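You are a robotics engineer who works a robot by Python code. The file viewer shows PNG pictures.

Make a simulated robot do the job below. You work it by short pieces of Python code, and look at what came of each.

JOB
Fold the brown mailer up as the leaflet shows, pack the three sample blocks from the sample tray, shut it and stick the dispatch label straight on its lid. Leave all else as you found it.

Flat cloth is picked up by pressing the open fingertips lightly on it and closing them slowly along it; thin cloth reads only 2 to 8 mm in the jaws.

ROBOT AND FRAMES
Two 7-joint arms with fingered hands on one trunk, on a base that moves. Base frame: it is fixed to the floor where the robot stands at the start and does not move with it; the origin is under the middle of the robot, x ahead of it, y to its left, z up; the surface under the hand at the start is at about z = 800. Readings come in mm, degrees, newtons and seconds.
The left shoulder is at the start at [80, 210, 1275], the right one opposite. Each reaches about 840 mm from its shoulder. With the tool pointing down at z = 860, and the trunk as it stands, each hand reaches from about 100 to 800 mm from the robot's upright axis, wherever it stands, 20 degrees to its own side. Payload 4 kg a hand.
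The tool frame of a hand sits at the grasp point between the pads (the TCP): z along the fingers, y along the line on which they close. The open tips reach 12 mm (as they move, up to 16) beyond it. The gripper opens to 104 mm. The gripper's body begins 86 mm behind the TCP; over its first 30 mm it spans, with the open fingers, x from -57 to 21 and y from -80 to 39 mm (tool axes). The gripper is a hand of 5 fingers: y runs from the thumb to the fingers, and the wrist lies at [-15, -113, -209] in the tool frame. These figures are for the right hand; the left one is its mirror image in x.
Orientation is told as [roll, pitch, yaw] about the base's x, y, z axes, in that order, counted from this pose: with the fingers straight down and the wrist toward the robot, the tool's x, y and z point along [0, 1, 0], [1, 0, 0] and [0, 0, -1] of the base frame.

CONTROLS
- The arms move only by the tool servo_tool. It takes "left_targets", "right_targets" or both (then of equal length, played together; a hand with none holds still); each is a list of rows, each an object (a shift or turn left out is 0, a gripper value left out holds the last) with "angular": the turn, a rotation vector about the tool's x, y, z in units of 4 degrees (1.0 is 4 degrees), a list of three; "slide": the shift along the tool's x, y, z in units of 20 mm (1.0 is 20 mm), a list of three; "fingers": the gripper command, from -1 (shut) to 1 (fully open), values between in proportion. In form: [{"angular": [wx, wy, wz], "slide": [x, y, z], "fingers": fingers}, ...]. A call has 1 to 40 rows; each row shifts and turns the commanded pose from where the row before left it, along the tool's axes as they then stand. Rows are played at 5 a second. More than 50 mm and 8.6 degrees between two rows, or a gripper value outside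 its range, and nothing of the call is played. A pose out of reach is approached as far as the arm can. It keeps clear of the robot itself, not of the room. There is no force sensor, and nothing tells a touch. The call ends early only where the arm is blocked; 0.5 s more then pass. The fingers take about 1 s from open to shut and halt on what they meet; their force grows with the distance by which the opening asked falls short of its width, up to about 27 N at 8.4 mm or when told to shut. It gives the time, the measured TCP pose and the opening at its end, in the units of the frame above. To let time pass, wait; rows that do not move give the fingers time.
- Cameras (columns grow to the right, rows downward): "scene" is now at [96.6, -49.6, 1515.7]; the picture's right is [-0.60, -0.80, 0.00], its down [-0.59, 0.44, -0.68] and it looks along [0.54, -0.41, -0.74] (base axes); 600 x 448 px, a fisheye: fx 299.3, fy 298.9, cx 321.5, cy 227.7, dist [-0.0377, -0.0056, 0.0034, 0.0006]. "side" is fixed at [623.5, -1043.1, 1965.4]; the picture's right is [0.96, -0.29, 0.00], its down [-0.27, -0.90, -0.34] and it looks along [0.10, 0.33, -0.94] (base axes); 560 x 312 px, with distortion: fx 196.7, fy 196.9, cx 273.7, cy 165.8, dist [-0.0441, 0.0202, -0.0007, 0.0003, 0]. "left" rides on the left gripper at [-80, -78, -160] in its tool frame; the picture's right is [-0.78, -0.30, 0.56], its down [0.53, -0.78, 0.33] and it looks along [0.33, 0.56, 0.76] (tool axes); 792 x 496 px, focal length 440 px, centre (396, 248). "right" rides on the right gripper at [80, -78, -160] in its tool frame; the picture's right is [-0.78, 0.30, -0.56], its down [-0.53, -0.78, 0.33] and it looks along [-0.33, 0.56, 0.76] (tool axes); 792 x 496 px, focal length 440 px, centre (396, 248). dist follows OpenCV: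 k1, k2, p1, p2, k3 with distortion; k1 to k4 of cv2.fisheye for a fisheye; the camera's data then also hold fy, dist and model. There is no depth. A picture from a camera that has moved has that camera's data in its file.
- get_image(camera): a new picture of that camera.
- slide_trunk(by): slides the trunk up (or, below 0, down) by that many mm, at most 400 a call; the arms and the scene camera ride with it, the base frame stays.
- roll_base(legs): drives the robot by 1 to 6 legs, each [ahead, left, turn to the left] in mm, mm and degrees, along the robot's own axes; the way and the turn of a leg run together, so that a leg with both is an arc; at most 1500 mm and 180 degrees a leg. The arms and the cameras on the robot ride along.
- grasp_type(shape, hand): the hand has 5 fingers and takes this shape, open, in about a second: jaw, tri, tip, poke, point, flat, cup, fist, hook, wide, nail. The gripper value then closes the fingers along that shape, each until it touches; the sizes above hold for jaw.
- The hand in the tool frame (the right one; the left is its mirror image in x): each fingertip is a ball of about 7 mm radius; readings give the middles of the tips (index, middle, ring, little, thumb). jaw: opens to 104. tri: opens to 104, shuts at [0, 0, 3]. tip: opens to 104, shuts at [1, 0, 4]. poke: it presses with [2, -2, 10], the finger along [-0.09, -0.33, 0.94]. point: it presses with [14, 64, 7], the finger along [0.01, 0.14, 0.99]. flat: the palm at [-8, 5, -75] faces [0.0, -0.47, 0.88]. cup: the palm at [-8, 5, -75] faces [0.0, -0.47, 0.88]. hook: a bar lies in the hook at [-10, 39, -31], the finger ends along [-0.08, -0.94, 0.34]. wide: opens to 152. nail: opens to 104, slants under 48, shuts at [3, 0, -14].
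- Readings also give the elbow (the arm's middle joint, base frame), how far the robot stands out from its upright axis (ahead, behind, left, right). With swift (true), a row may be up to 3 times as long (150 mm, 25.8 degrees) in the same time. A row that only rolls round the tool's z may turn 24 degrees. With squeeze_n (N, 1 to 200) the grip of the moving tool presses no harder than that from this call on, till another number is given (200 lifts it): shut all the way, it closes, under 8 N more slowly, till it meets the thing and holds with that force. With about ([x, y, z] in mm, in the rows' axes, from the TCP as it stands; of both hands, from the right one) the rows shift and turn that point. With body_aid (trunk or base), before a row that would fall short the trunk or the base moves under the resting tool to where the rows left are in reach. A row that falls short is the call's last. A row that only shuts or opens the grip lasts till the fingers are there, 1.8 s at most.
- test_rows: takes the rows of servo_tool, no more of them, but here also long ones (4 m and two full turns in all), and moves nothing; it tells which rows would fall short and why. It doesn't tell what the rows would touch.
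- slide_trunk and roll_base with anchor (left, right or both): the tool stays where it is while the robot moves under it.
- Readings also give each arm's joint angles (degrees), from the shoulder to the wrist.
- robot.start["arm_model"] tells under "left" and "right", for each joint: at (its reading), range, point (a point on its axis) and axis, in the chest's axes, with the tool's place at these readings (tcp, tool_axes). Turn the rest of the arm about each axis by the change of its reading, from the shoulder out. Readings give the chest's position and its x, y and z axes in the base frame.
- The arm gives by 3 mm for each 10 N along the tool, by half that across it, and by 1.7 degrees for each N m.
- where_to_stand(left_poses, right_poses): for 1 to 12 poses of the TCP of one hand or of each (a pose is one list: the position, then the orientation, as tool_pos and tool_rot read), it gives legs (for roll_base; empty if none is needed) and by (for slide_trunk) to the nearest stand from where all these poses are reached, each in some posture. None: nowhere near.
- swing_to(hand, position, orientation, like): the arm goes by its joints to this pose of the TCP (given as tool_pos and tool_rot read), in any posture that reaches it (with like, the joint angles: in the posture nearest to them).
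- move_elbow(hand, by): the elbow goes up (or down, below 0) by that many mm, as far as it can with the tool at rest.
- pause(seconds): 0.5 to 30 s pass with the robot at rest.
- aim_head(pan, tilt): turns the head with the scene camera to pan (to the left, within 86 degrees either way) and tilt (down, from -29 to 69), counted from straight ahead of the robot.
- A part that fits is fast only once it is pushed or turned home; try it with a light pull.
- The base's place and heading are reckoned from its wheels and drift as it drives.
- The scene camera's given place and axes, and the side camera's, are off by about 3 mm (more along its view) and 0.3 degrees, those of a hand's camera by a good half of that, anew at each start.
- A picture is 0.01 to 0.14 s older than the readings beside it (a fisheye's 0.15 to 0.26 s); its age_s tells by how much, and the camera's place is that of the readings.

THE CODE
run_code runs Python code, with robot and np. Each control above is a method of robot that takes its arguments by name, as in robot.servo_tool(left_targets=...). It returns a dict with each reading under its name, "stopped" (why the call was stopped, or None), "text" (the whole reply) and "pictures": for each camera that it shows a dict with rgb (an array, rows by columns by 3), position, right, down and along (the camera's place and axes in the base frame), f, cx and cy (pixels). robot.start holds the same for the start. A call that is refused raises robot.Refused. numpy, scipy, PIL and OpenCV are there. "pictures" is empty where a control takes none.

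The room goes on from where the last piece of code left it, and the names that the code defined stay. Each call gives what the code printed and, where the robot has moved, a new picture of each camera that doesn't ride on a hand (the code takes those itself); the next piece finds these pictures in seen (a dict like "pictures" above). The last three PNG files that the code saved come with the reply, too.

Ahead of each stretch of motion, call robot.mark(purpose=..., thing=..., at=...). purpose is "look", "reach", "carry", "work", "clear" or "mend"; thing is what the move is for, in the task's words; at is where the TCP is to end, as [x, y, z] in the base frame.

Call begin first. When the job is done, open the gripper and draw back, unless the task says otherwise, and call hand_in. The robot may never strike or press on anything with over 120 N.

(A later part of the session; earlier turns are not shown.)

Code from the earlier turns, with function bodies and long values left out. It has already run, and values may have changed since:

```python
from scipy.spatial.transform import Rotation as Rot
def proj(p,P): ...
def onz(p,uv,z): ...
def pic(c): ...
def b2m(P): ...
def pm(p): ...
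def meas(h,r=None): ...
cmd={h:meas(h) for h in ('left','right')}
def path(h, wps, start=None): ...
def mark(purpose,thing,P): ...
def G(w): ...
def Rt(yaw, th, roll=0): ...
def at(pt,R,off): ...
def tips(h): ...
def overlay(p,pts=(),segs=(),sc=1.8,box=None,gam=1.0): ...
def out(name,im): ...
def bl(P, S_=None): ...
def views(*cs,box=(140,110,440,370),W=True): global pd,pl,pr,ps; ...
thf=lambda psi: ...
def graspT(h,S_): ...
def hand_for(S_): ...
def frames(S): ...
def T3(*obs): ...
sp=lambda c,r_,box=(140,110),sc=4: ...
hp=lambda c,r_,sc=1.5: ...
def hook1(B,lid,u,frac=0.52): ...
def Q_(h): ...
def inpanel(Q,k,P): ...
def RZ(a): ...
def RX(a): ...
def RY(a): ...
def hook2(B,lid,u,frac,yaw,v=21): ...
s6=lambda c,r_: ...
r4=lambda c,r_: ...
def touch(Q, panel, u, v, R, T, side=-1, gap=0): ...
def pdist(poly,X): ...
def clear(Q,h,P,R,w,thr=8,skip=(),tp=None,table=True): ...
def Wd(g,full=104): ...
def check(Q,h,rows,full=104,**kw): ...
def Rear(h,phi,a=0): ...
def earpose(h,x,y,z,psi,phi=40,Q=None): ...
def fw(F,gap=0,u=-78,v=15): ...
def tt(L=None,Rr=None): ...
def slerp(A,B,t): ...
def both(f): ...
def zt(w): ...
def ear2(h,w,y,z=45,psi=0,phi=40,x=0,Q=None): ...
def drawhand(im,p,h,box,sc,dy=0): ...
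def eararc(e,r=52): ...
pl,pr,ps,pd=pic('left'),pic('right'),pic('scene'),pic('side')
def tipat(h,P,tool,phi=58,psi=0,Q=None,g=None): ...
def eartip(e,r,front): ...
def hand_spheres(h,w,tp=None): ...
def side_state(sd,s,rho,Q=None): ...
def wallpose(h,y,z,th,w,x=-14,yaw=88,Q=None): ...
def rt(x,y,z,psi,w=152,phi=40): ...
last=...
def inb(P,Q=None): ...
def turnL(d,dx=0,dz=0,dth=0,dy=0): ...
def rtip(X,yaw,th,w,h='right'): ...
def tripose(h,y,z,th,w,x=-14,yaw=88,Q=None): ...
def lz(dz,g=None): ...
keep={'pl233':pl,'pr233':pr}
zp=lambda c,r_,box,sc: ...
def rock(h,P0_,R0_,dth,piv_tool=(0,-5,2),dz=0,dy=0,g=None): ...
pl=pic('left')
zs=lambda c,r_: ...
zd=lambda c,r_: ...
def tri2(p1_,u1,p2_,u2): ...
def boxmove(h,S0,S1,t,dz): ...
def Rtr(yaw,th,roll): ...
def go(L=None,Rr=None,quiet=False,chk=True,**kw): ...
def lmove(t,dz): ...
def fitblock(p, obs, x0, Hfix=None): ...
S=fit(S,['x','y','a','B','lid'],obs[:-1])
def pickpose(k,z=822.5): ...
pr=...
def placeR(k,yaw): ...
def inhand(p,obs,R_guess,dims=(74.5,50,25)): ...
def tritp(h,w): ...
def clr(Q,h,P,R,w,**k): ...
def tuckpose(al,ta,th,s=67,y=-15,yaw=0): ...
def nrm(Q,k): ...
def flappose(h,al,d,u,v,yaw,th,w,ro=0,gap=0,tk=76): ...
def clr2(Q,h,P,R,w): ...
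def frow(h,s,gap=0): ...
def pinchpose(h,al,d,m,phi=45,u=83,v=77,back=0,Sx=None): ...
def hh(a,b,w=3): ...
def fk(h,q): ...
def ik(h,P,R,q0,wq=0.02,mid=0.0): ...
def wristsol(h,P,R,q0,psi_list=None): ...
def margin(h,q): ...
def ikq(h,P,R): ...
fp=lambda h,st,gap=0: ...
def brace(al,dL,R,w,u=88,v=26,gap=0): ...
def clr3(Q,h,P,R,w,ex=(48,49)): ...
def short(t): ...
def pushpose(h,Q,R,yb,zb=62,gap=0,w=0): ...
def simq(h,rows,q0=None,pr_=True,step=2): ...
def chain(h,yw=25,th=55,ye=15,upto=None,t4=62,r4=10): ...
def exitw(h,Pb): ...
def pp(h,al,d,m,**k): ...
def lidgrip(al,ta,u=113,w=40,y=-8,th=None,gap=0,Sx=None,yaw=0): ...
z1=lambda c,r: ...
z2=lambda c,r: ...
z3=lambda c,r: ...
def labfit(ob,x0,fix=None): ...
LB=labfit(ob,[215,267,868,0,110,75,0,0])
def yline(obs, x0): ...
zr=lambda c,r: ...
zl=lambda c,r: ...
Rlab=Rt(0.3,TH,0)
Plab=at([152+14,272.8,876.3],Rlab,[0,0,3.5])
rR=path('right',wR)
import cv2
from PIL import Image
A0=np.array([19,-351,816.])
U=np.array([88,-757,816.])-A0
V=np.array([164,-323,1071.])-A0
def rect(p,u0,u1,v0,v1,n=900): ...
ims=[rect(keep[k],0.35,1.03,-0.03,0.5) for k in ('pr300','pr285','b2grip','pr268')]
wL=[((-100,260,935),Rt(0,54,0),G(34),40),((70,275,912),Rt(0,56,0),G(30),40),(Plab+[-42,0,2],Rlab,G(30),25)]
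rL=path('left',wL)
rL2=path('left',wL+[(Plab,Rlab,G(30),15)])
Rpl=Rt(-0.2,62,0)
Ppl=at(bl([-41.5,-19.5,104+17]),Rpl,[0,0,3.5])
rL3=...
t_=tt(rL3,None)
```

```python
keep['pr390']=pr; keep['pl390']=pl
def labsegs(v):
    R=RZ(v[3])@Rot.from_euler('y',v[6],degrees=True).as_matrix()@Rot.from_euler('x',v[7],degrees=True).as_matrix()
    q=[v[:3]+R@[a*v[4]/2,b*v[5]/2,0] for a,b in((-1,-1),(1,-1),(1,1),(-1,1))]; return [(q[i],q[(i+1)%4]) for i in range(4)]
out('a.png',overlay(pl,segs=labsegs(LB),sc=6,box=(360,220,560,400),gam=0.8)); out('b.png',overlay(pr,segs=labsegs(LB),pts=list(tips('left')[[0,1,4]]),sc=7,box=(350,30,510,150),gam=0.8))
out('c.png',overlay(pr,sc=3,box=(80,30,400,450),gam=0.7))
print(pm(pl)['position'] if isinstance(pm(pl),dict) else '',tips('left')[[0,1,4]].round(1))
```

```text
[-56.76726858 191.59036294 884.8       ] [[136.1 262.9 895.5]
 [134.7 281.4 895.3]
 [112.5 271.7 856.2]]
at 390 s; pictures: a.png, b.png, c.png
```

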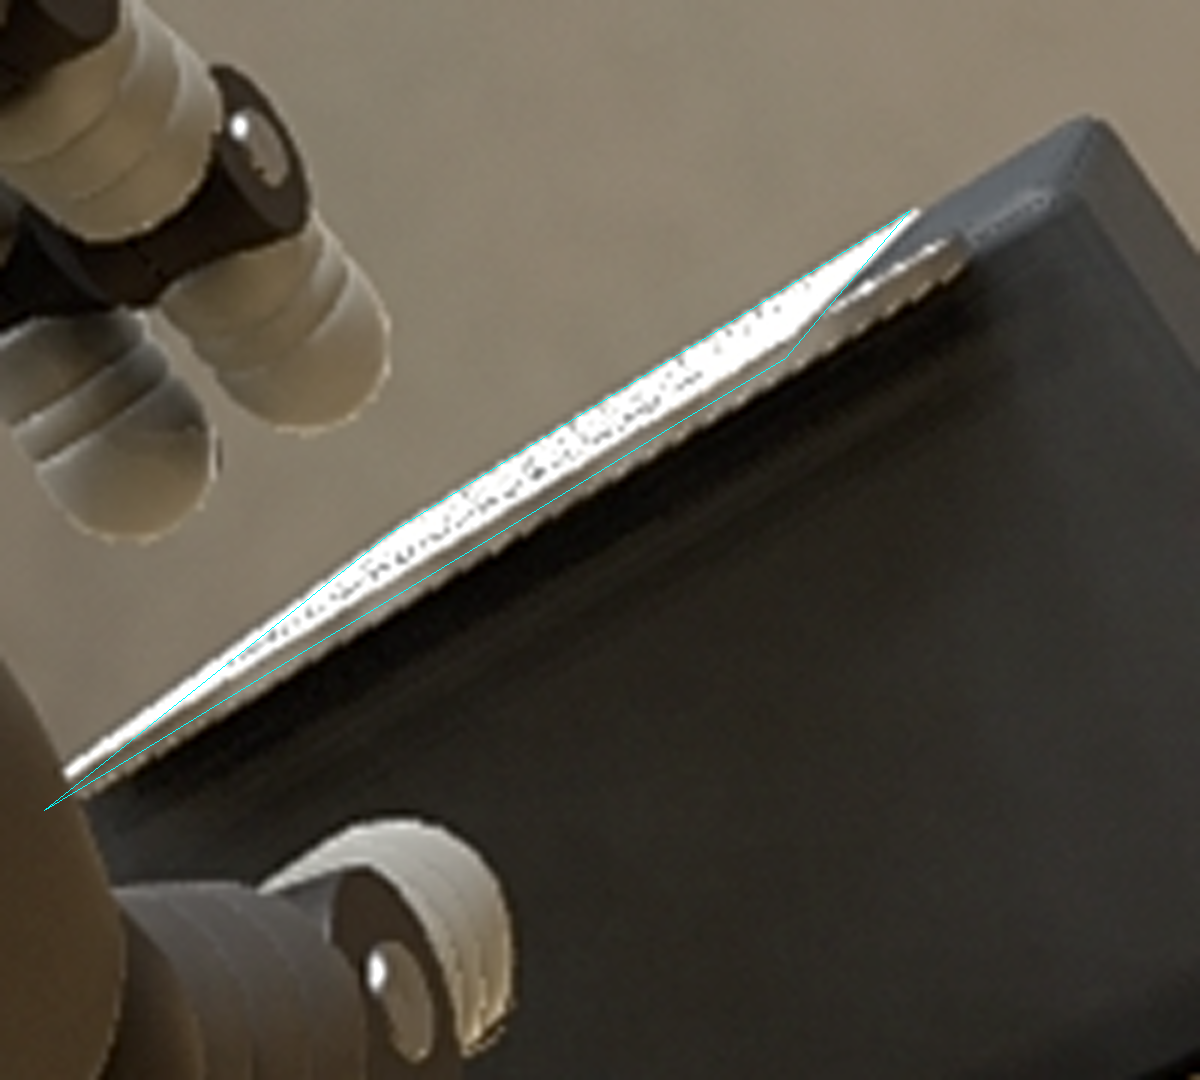

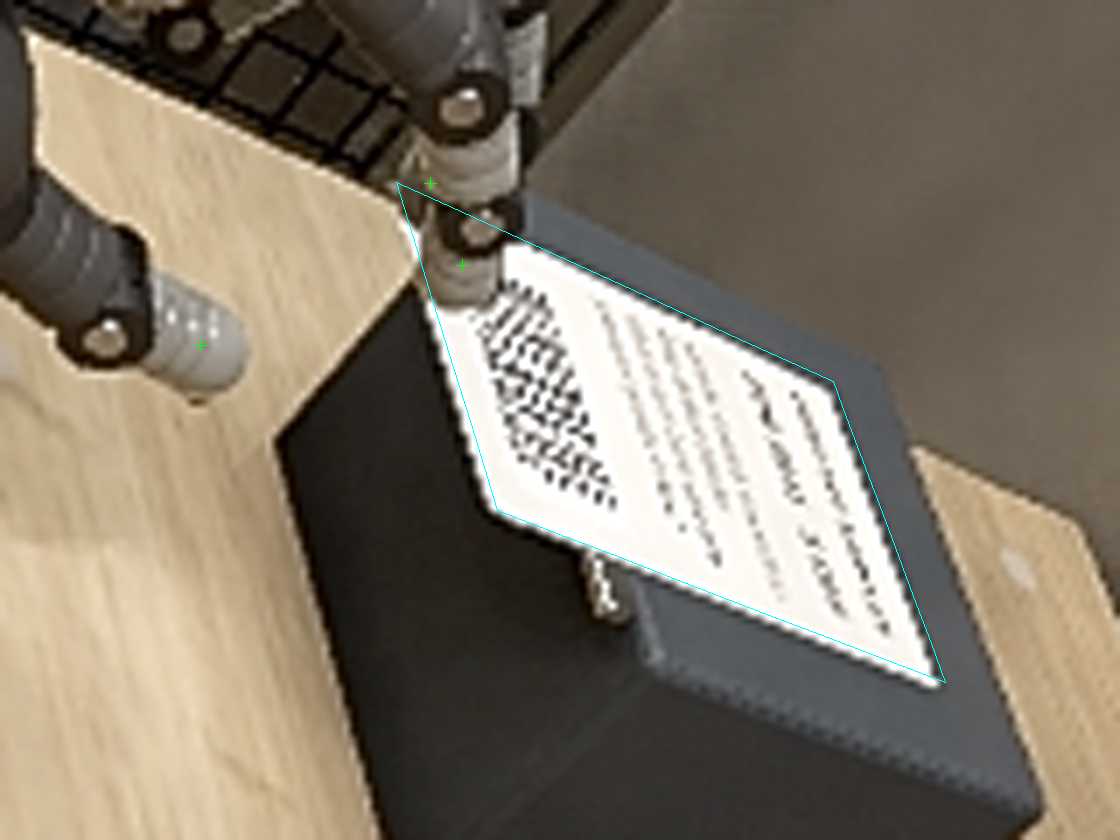

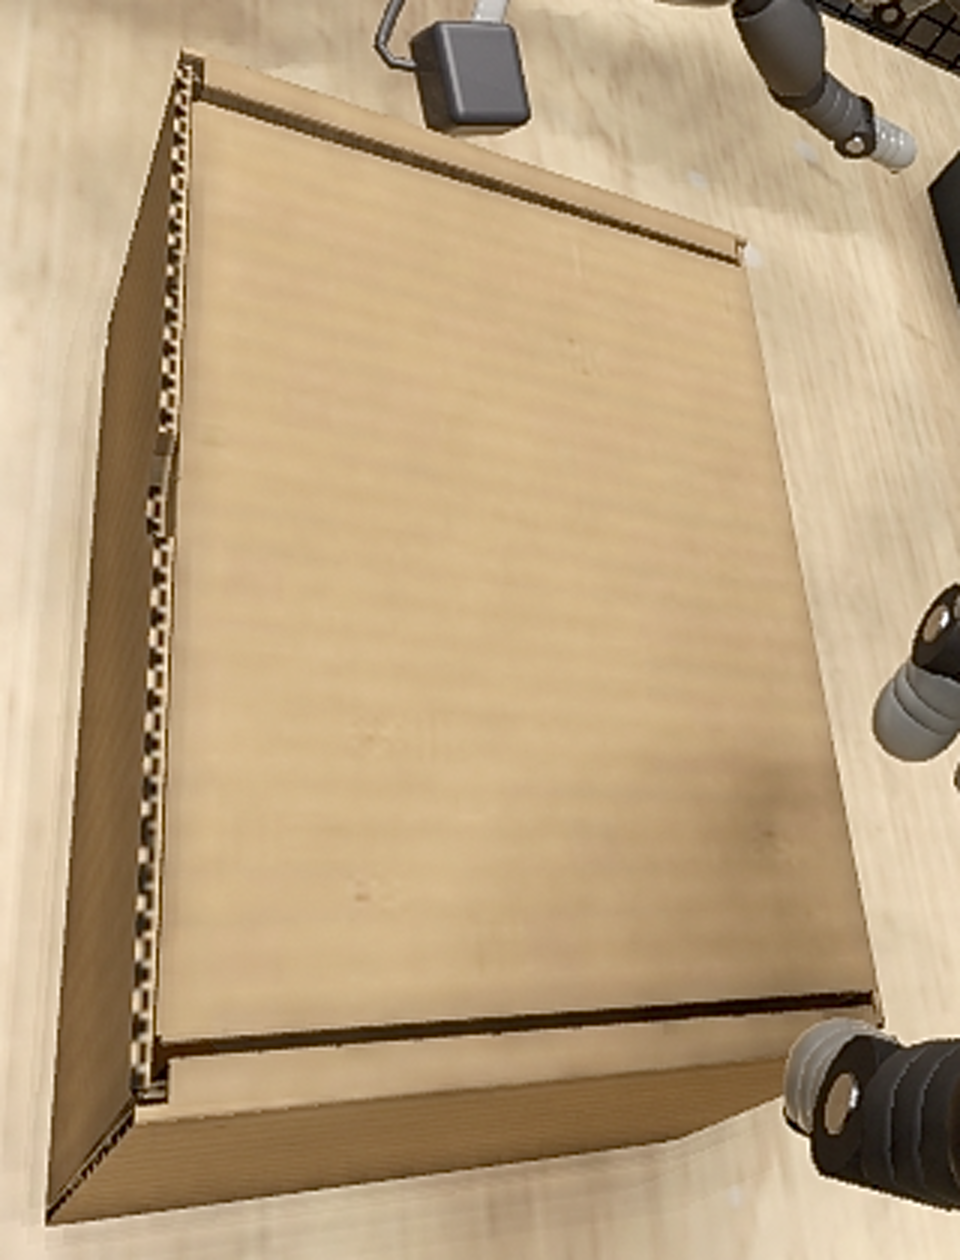

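```python
Plab=at([165.5,272.8,876.6],Rlab,[0,0,3.5])+[0,0.7,2.2]
rL=path('left',[(Plab+[-14,0,0],Rlab,G(24),16),(Plab,Rlab,G(14),8)])+[(Plab,Rlab,-1)]
ok=go(rL,None,squeeze_n=10)
pl,pr=pic('left'),pic('right')
out('a.png',overlay(pl,segs=labsegs(LB),sc=4,box=(340,200,640,450),gam=0.8)); out('b.png',overlay(pr,segs=labsegs(LB),pts=list(tips('left')[[0,1,4]]),sc=7,box=(350,30,510,150),gam=0.8))
print(tips('left')[[0,1,4]].round(1))
```

```text
left pos [162.7 273.  878.9] rpy [  0.3 -61.8  -0.4] err [ 0.3 -0.4 -1.5] [ 0.1  0.2 -0.4] w 3.5 tri q [-13  33  57  41 -69  43  34]
right pos [-54.4 -74.3 985.1] rpy [ 0.2 -8.4 60. ] err [0.6 0.7 0.1] [ 0.4 -0.   0. ] w 38.1 tri q [  3  28  -4  99  40 -97 -43]
[[167.9 265.  882.6]
 [168.1 282.  882.8]
 [159.7 273.4 870.2]]
at 393 s; pictures: scene, side, a.png, b.png
```

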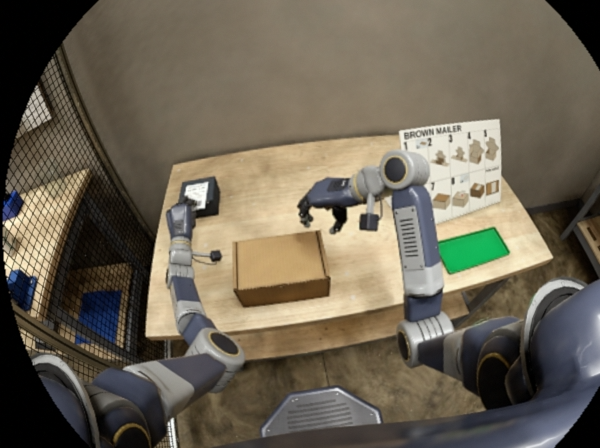

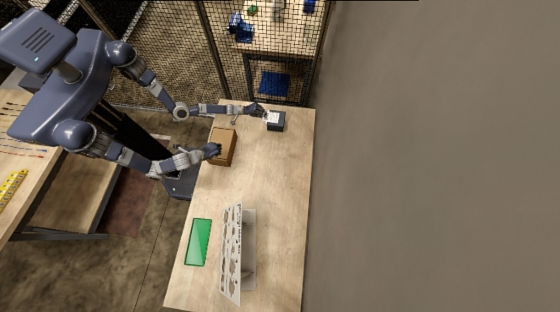

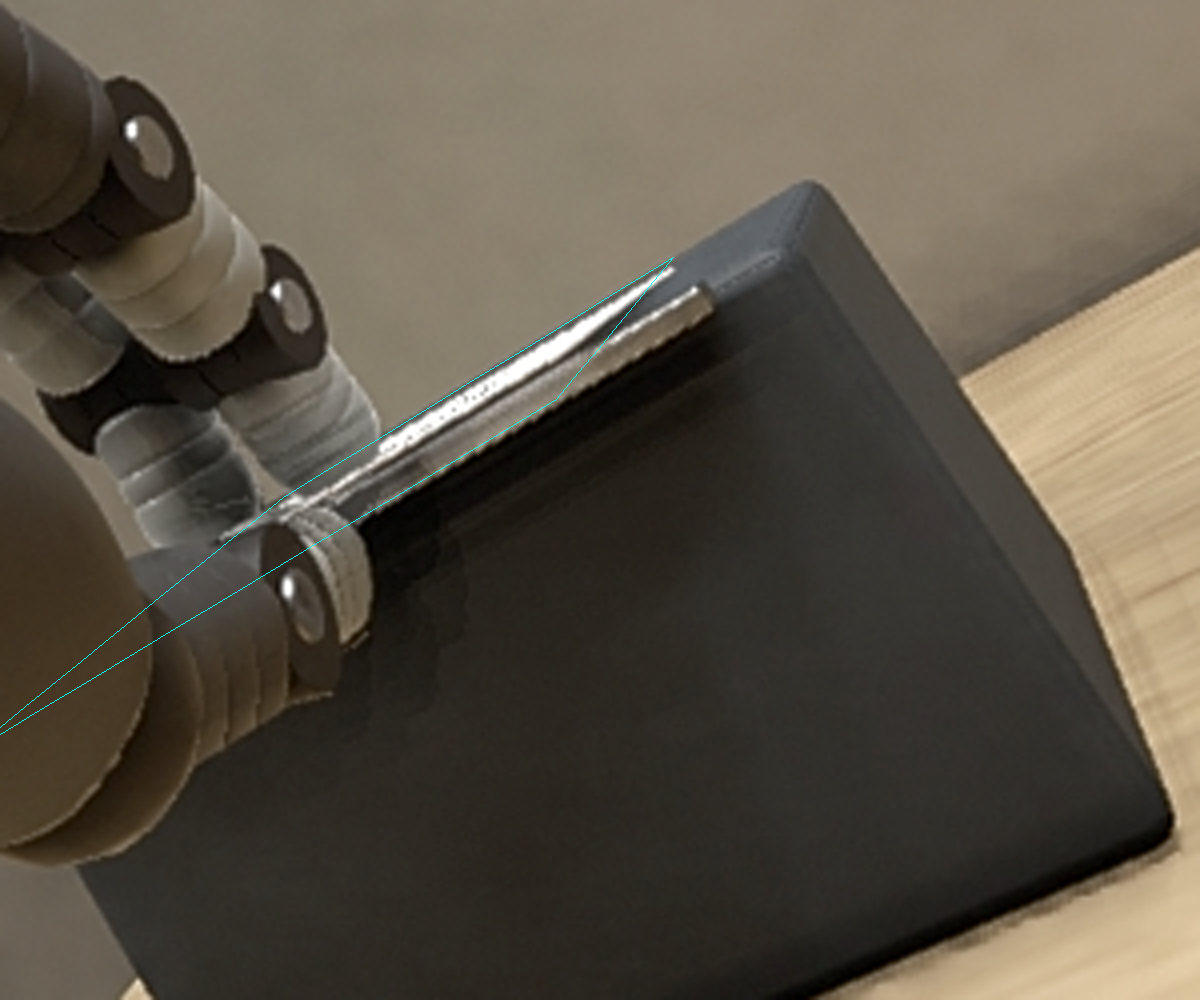

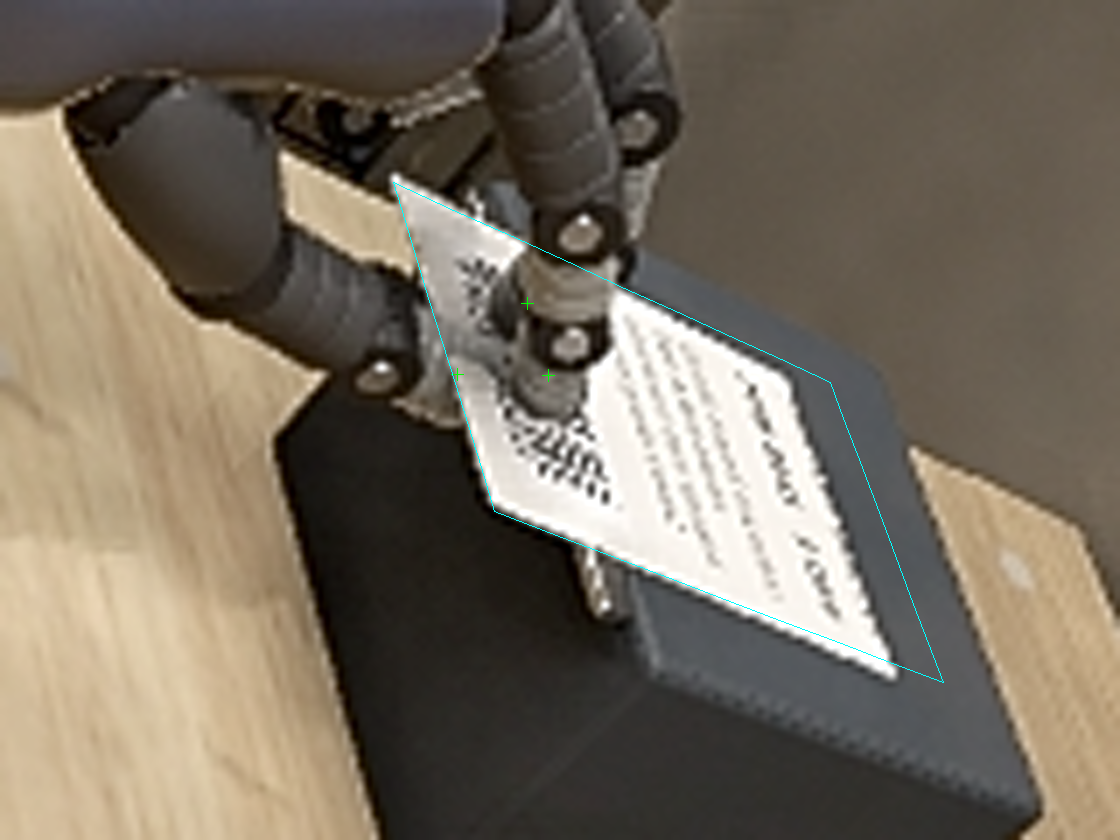

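```python
mark('carry','dispatch label',Ppl)
rL=path('left',[(Plab+[-1,0,10],Rlab,-1,5),(Plab+[-6,0,35],Rt(0.3,66,0),-1,10),(Plab+[-20,0,70],Rt(0.3,70,0),-1,14)])
ok=go(rL,None)
views('right','left',W=False)
print(tips('left')[[0,1,4]].round(1))
```

```text
left pos [143.9 271.1 947.3] rpy [  0.4 -69.7  -0.3] err [ 1.5 -2.4 -3.1] [ 0.1  0.3 -0.2] w 1.5 tri q [-22  28  59  56 -65  43  40]
right pos [-54.5 -74.2 985.2] rpy [ 0.2 -8.4 60. ] err [0.5 0.8 0.2] [ 0.4 -0.   0. ] w 38.1 tri q [  3  28  -4  99  40 -97 -43]
[[148.2 263.3 950. ]
 [147.9 279.7 950.1]
 [142.8 270.7 939.7]]
at 395 s; pictures: scene, side, a.png, b.png
```

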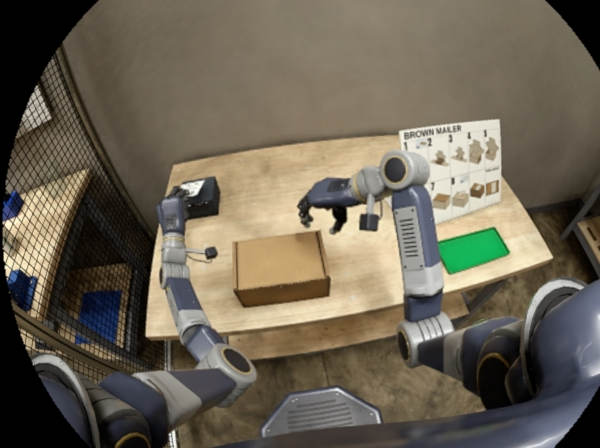

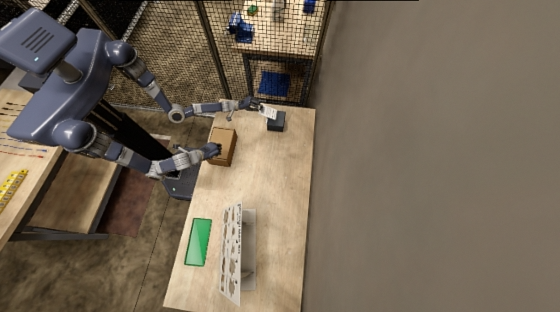

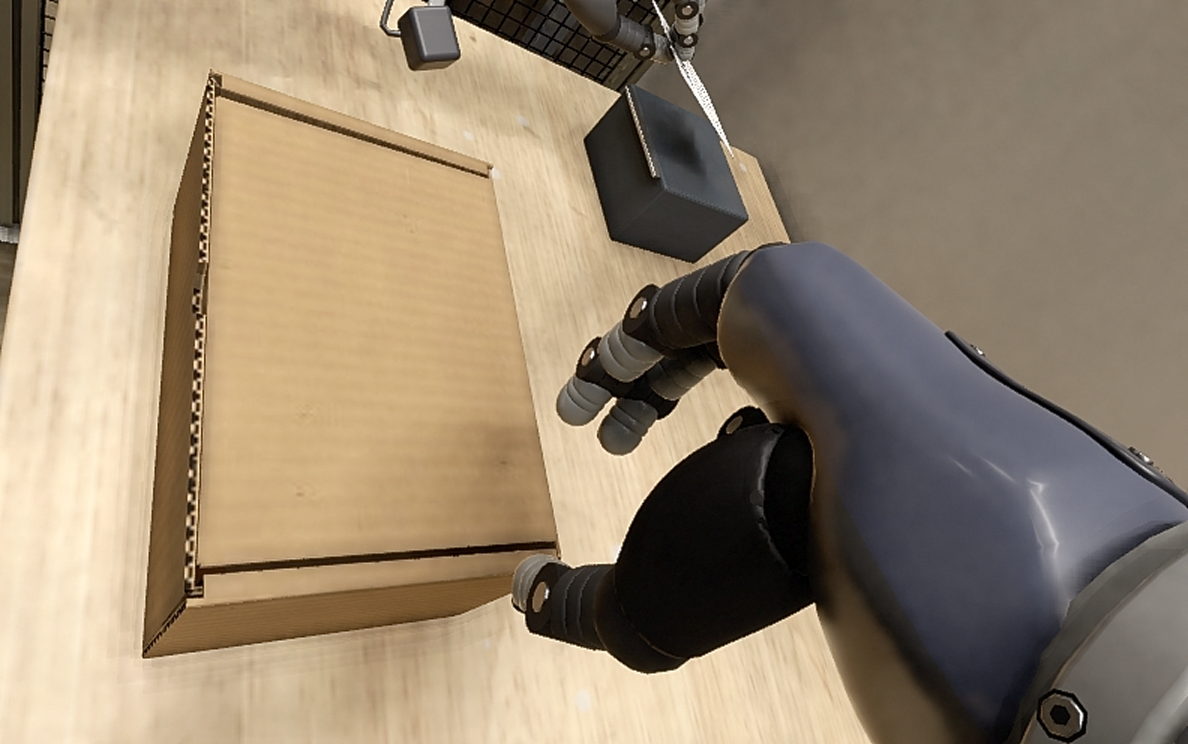

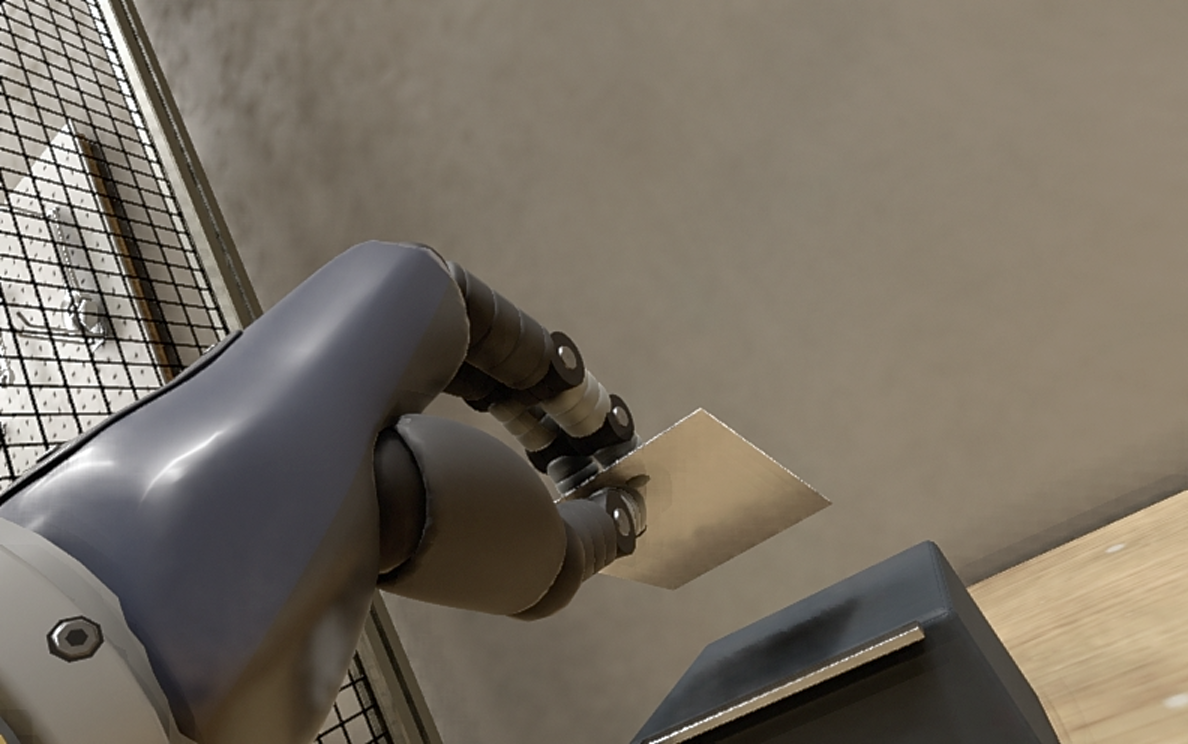

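```python
keep['pl395']=pl
out('a.png',overlay(pl,sc=6,box=(360,255,570,410),gam=0.8)); out('b.png',overlay(pr,sc=8,box=(400,0,520,120),gam=1.3)); out('c.png',overlay(ps,sc=12,box=(150,160,240,240),gam=1.0))
ob=[(pl,(-1,-1),hp(701,408)),(pl,(1,-1),hp(832,503)),(pl,(1,1),hp(675,590)),(pr,(1,-1),hp(733,157))]
v=labfit(ob,[185,265,925,0,112.5,76,25,0],fix=[(4,112.5,3),(5,76,3)])
def intool(v,h='left'):
    P,R=meas(h); Rl=RZ(v[3])@Rot.from_euler('y',v[6],degrees=True).as_matrix()@Rot.from_euler('x',v[7],degrees=True).as_matrix()
    print('pinch in label',(Rl.T@(tips(h)[[0,1,4]]-v[:3]).T).T.round(1)); return R.T@(v[:3]-P),R.T@Rl
cL_,RL_=intool(v); print(cL_.round(1),RL_.round(2))
```

```text
c [183.2 269.5 932.4] yaw -0.1 L 112.5 W 75.8 pitch 22.5 roll -1.2 res [-0.2  0.1  1.  -0.3 -1.3  0.5  1.   0.8 -0.1 -0.7]
pinch in label [[-39.   -6.3   2.8]
 [-39.3  10.1   3.1]
 [-40.1   1.3  -8.6]]
[-1.7 -0.4 42. ] [[-0.    1.    0.02]
 [-0.04 -0.02  1.  ]
 [ 1.    0.    0.04]]
at 395 s; pictures: a.png, b.png, c.png
```

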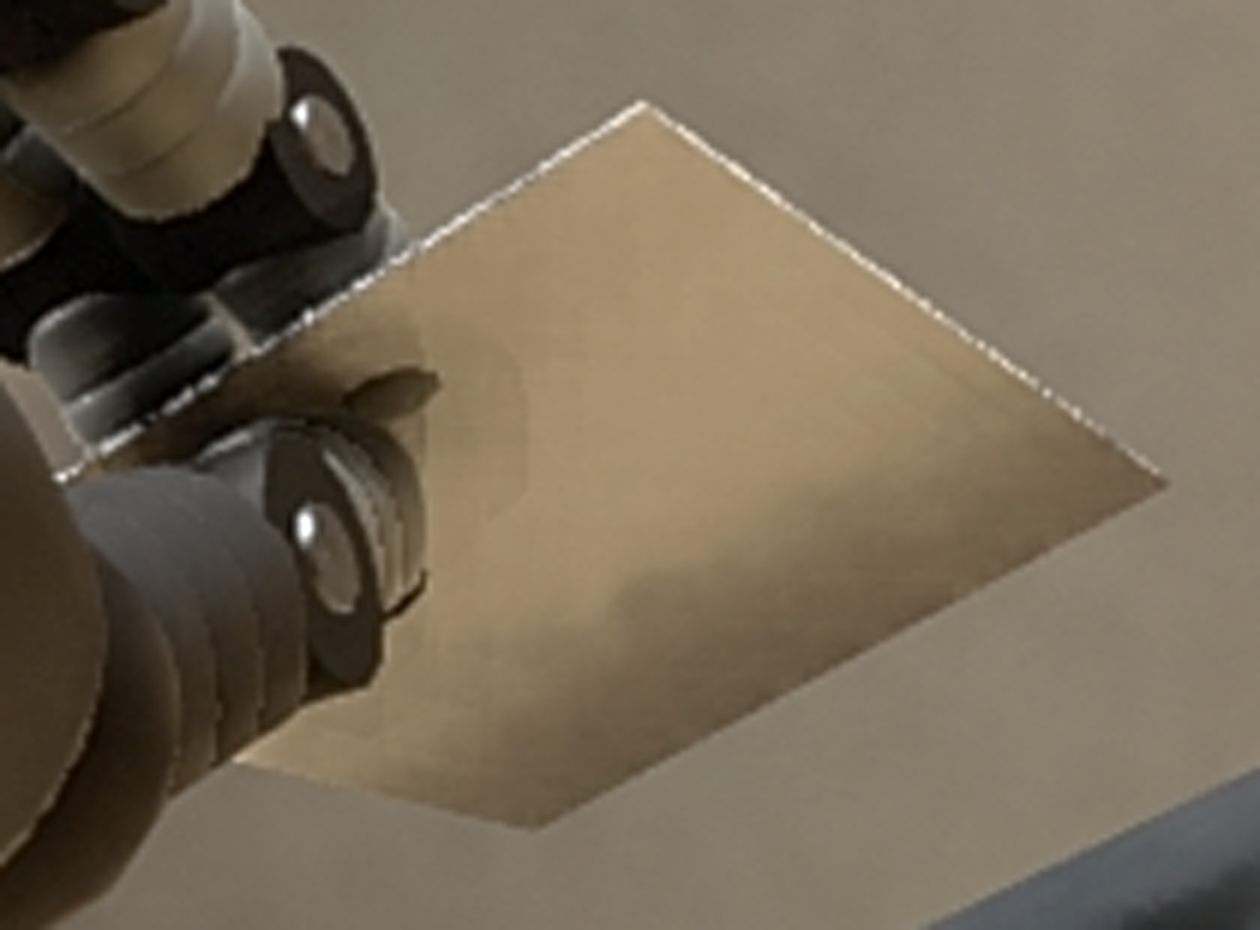

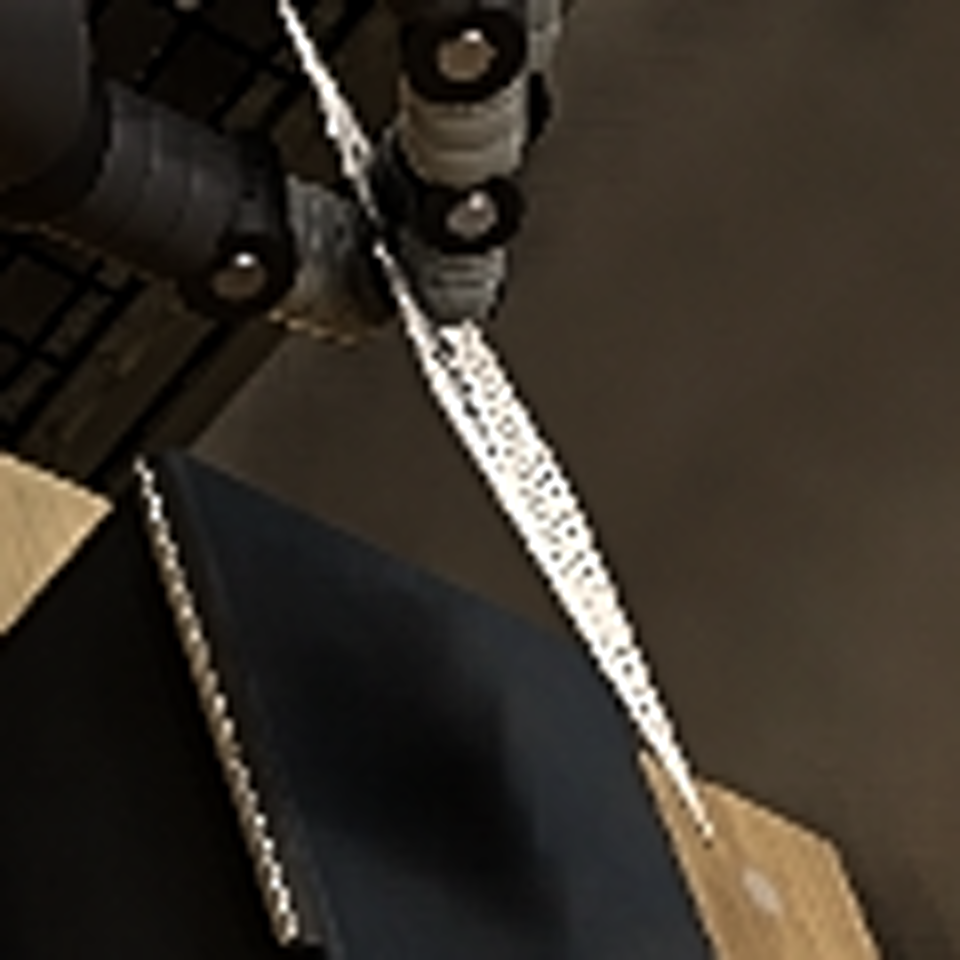

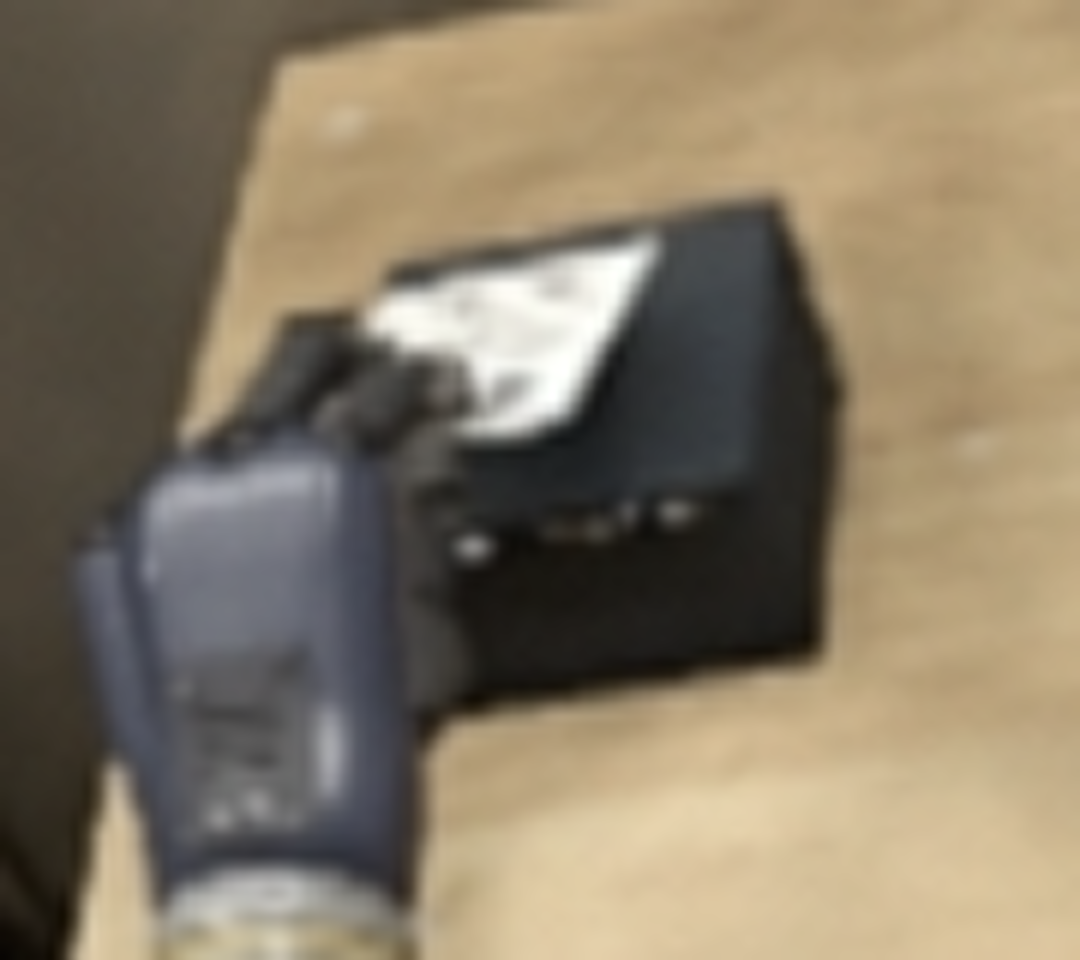

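```python
p=keep['pr390']; zc=lambda c,r: zp(c,r,(80,30,400,450),3)
for nm_,px,z in (('lid FL',(197,100),104),('lid BL',(740,266),104),('lid BR',(872,992),104),('lid FR',(163,1042),104),('wall top FL',(183,48),105.5),('wall top BL',(745,241),105.5),('wall top FR',(135,1120),105.5),('bottom FR',(48,1225),-2),('bottom BR',(678,1138),-2)):
    print(nm_,inb(onz(pm(p),zc(*px),802+z)).round(1))
def labpose(th,xfar=56.6,y=-19.5,zfar=104,yaw=0):
    R=Rt(S['a']+yaw,th,0); Rl=R@RL_
    ax=Rl[:,0]; e=np.degrees(np.arctan2(ax[1],ax[0]))-(S['a']+yaw); R=RZ(-e)@R; Rl=R@RL_
    return bl([xfar,y,zfar])-R@cL_-Rl[:,0]*56.25,R
Pp,Rp_=labpose(75); print(Pp,inb(Pp),clr(S,'left',Pp,Rp_,0,thr=15))
wL=[((60,235,985),Rt(0,72,0),-1,35),((-60,130,990),Rp_,-1,40),(Pp+[-2,25,42],Rp_,-1,35),(Pp+[0,0,18],Rp_,-1,15)]
rL=path('left',wL); r2=rL+[(Pp,Rp_,-1),(Pp+[-45,0,4],Rp_,G(24)),(Pp+[-70,60,40],Rp_,G(24))]
print(len(rL),tt(r2,None),min(hh(r,(*cmd['right'],0),30) for r in r2))
```

```text
lid FL [[-65.3  94.5 104. ]]
lid BL [[ 62.9  97.8 104. ]]
lid BR [[ 63.5 -97.3 104. ]]
lid FR [[-64.6 -98.  104. ]]
wall top FL [[-68.5 106.4 105.5]]
wall top BL [[ 64.9 106.  105.5]]
wall top FR [[ -67.9 -109.1  105.5]]
bottom FR [[ -66.4 -107.9   -2. ]]
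bottom BR [[  70.9 -107.3   -2. ]]
[-109.52818684    9.9172885   933.85341051] [[-37.57754734 -17.96389561 131.85341051]] {'F': ('thumb', 7), 'lid': ('thumb', 8), 'tuck': ('thumb', 8)}
14 every row is in reach 58
at 395 s; pictures: scene, side
```

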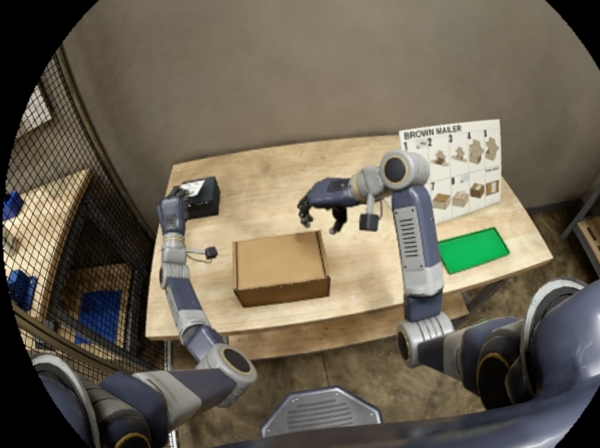

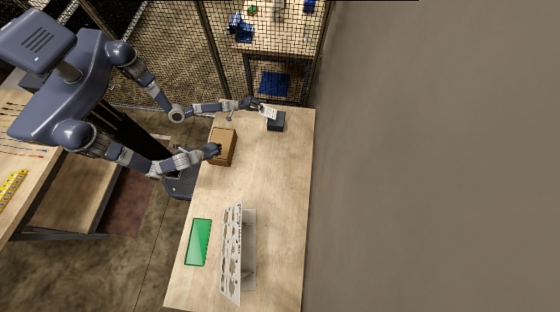

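```python
Pp,Rp_=labpose(75,xfar=55.5,y=-20)
wL=[((60,235,985),Rt(0,72,0),-1,35),((-60,130,990),Rp_,-1,40),(Pp+[-2,25,42],Rp_,-1,35),(Pp+[0,0,18],Rp_,-1,15)]
mark('carry','dispatch label',Pp)
ok=go(path('left',wL),None)
def labnow():
    P,R=meas('left'); Rl=R@RL_; c=P+R@cL_; q=[c+Rl@[a*56.25,b*38,0] for a,b in((-1,-1),(1,-1),(1,1),(-1,1))]; return q,[(q[i],q[(i+1)%4]) for i in range(4)]
tq=[bl([a*56.25-0.75,b*38-20,104]) for a,b in((-1,-1),(1,-1),(1,1),(-1,1))]; tsegs=[(tq[i],tq[(i+1)%4]) for i in range(4)]
pl,pr,ps=pic('left'),pic('right'),pic('scene'); q,sg=labnow()
out('a.png',overlay(pr,segs=sg+tsegs,sc=1.5,gam=0.8)); out('b.png',overlay(pl,segs=sg+tsegs,sc=1.5,gam=0.8)); out('c.png',overlay(ps,segs=sg,sc=4,box=(140,110,440,370)))
print([inb(x).round(1) for x in q])
```

```text
left pos [-110.7    8.2  951.7] rpy [  1.2 -74.7  -1.4] err [-0.1 -1.2 -0.2] [ 0.3  0.3 -0.3] w 1.6 tri q [-54 -10  -2  83  56  66 -60]
right pos [-54.5 -74.4 985.2] rpy [ 0.2 -8.4 60. ] err [0.5 0.6 0.2] [ 0.4 -0.   0. ] w 38.1 tri q [  3  28  -4  99  40 -97 -43]
[array([[-51.9, -59.2, 155.7]]), array([[ 55.4, -59.5, 122. ]]), array([[ 55.2,  16.5, 120.7]]), array([[-52.1,  16.8, 154.5]])]
at 399 s; pictures: scene, side, a.png, b.png, c.png
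```

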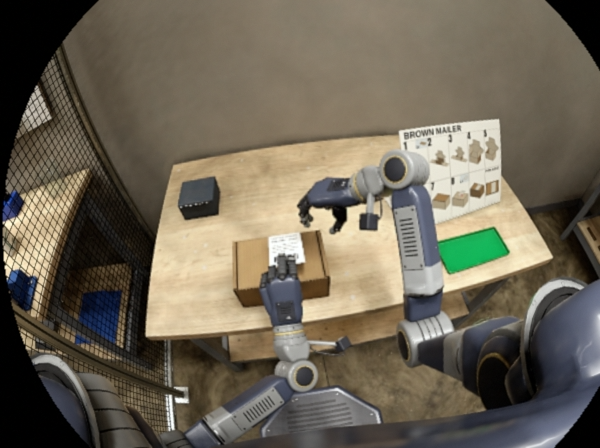

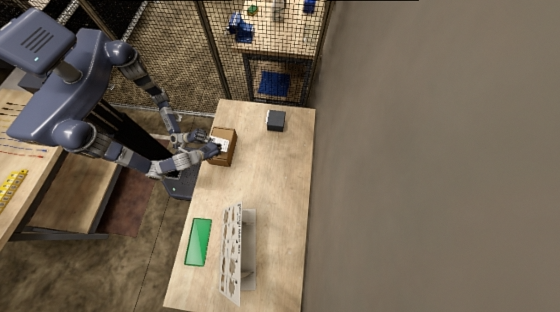

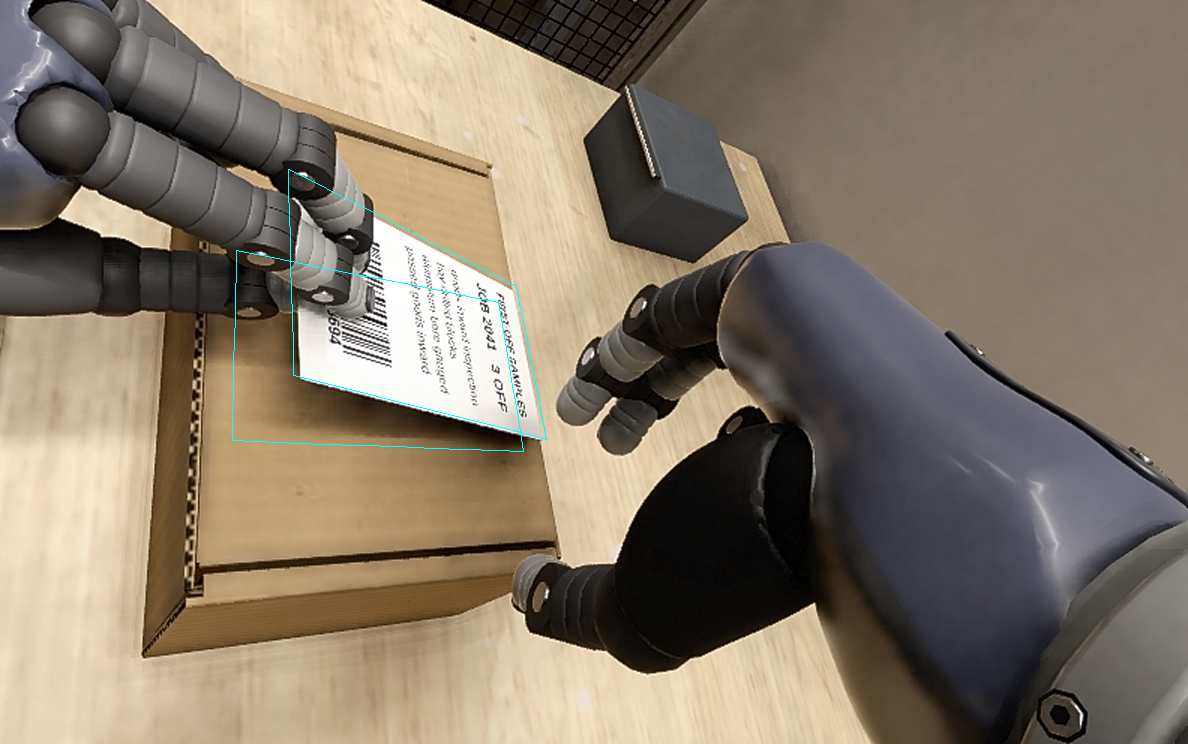

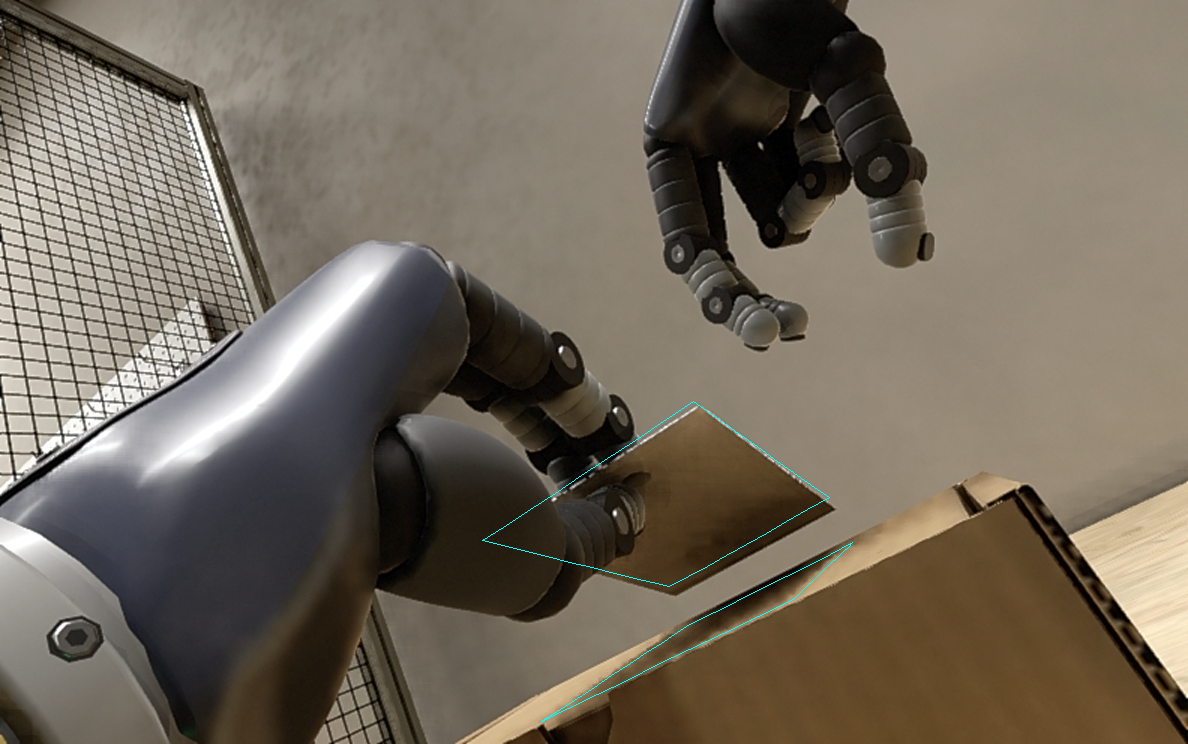

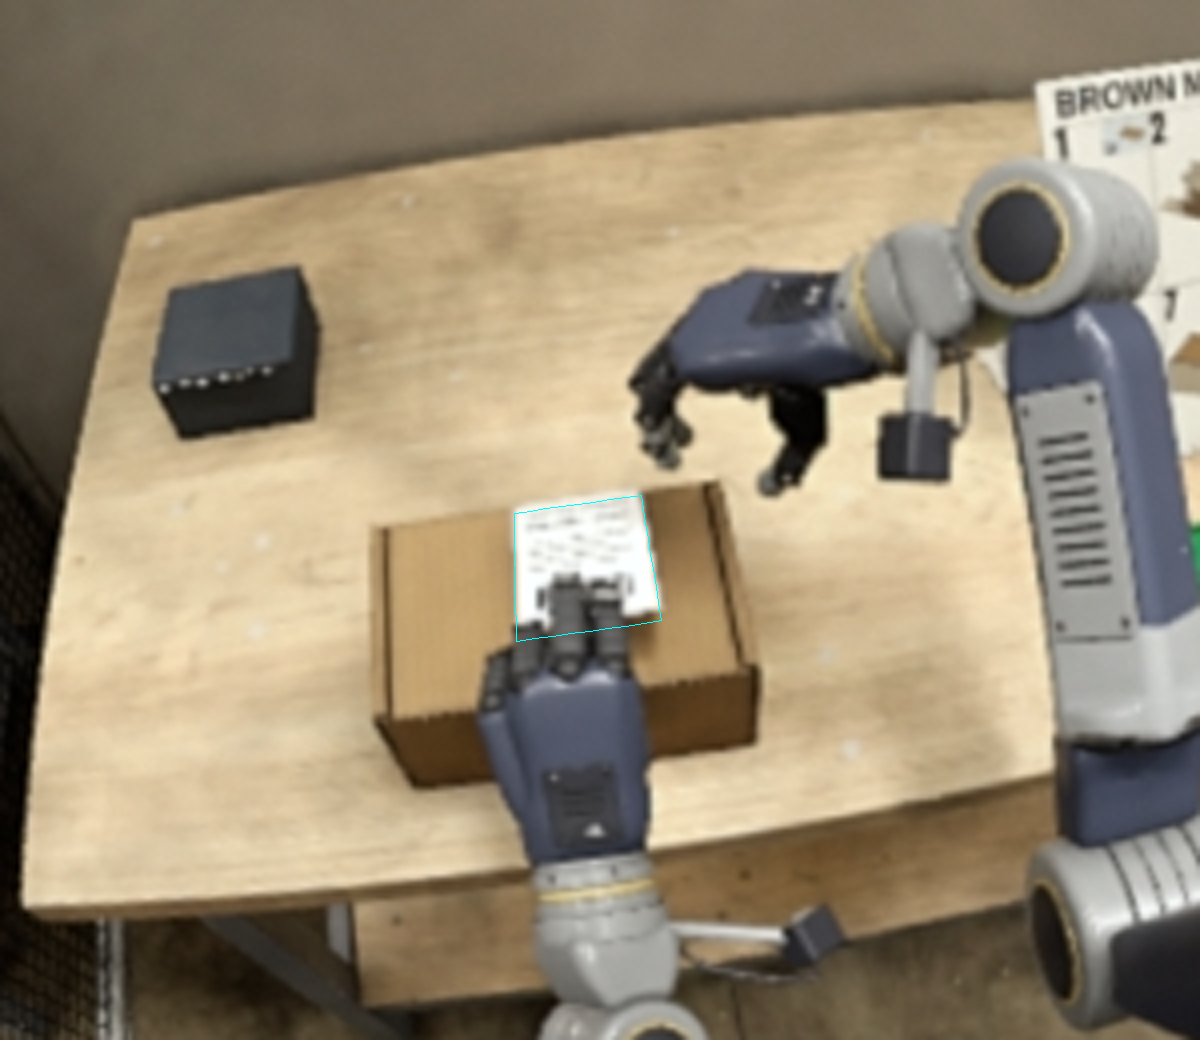

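```python
ob=[(pl,(-1,-1),hp(701,407)),(pl,(1,-1),hp(834,509)),(pl,(1,1),hp(676,595)),(pr,(-1,-1),hp(301,378)),(pr,(1,-1),hp(543,441)),(pr,(1,1),hp(513,289))]
v=labfit(ob,[-70,8,940,0,112.5,76,18,0],fix=[(4,112,0.5),(5,76,0.5)])
print([inb(s_[0]).round(1) for s_ in labsegs(v)])
cL2,RL2=intool(v); print(cL2.round(1),cL_.round(1))
print('lid far edge z', [round(float((lambda P0,d: (P0+d*((bl([64,0,0])[0]-P0[0])/d[0]))[2])(pm(pl)['position'],ray(pm(pl),hp(*px)) if np.ndim(ray(pm(pl),hp(*px)))==1 else ray(pm(pl),hp(*px))[1]))-802),1) for px in ((660,636),(850,541),(950,489))])
out('a.png',overlay(pl,sc=4,box=(400,250,700,496),gam=0.8)); out('b.png',overlay(pr,segs=labsegs(v),sc=5,box=(170,100,400,320),gam=0.8))
```

```text
Traceback (most recent call last):
  File "code254", line 5
    print('lid far edge z', [round(float((lambda P0,d: (P0+d*((bl([64,0,0])[0]-P0[0])/d[0]))[2])(pm(pl)['position'],ray(pm(pl),hp(*px)) if np.ndim(ray(pm(pl),hp(*px)))==1 else ray(pm(pl),hp(*px))[1]))-802),1) for px in ((660,636),(850,541),(950,489))])
                                                                                                                                                                                                               ^
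SyntaxError: closing parenthesis ')' does not match opening parenthesis '['
at 399 s; pictures: none, as the robot has not moved
```

```python
ob=[(pl,(-1,-1),hp(701,407)),(pl,(1,-1),hp(834,509)),(pl,(1,1),hp(676,595)),(pr,(-1,-1),hp(301,378)),(pr,(1,-1),hp(543,441)),(pr,(1,1),hp(513,289))]
v=labfit(ob,[-70,8,940,0,112.5,76,18,0],fix=[(4,112,0.5),(5,76,0.5)])
print([inb(s_[0]).round(1) for s_ in labsegs(v)])
cL2,RL2=intool(v); print(cL2.round(1),cL_.round(1))
def onx(p,px,xb):
    a=inb(onz(pm(p),px,900))[0]; c=inb(pm(p)['position'])[0]; return (c+(a-c)*(xb-c[0])/(a[0]-c[0])).round(1)
print('lid far edge',[onx(pl,hp(*px),64) for px in ((660,636),(850,541),(950,489))],'front wall top',[onx(pl,hp(*px),-68) for px in ((680,658),(850,579),(960,523))])
out('a.png',overlay(pl,sc=4,box=(400,250,700,496),gam=0.8)); out('b.png',overlay(pr,segs=labsegs(v),sc=5,box=(170,100,400,320),gam=0.8))
```

```text
c [-68.6   6.4 937.4] yaw 0.2 L 112.4 W 75.3 pitch 19.0 roll -0.5 res [-0.8  0.1  0.2 -0.1 -1.   0.1  0.2  0.8 -0.  -0.1  0.2  1.   0.2 -0.4]
[array([[-49.4, -59.3, 154. ]]), array([[ 56.9, -58.6, 117.4]]), array([[ 56.2,  16.7, 116.7]]), array([[-50.1,  16. , 153.3]])]
pinch in label [[-41.7  -6.    3.9]
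 [-41.9  10.4   4.2]
 [-42.4   1.6  -7.5]]
[-1.7 -2.7 44.4] [-1.7 -0.4 42. ]
lid far edge [array([ 64. ,  34.8, 104.8]), array([ 64. , -56.1, 104.4]), array([ 64. , -97. , 104.9])] front wall top [array([-68. , -31.4, 104. ]), array([-68. , -73.1, 103.4]), array([-68. , -96.5, 103.8])]
at 399 s; pictures: a.png, b.png
```

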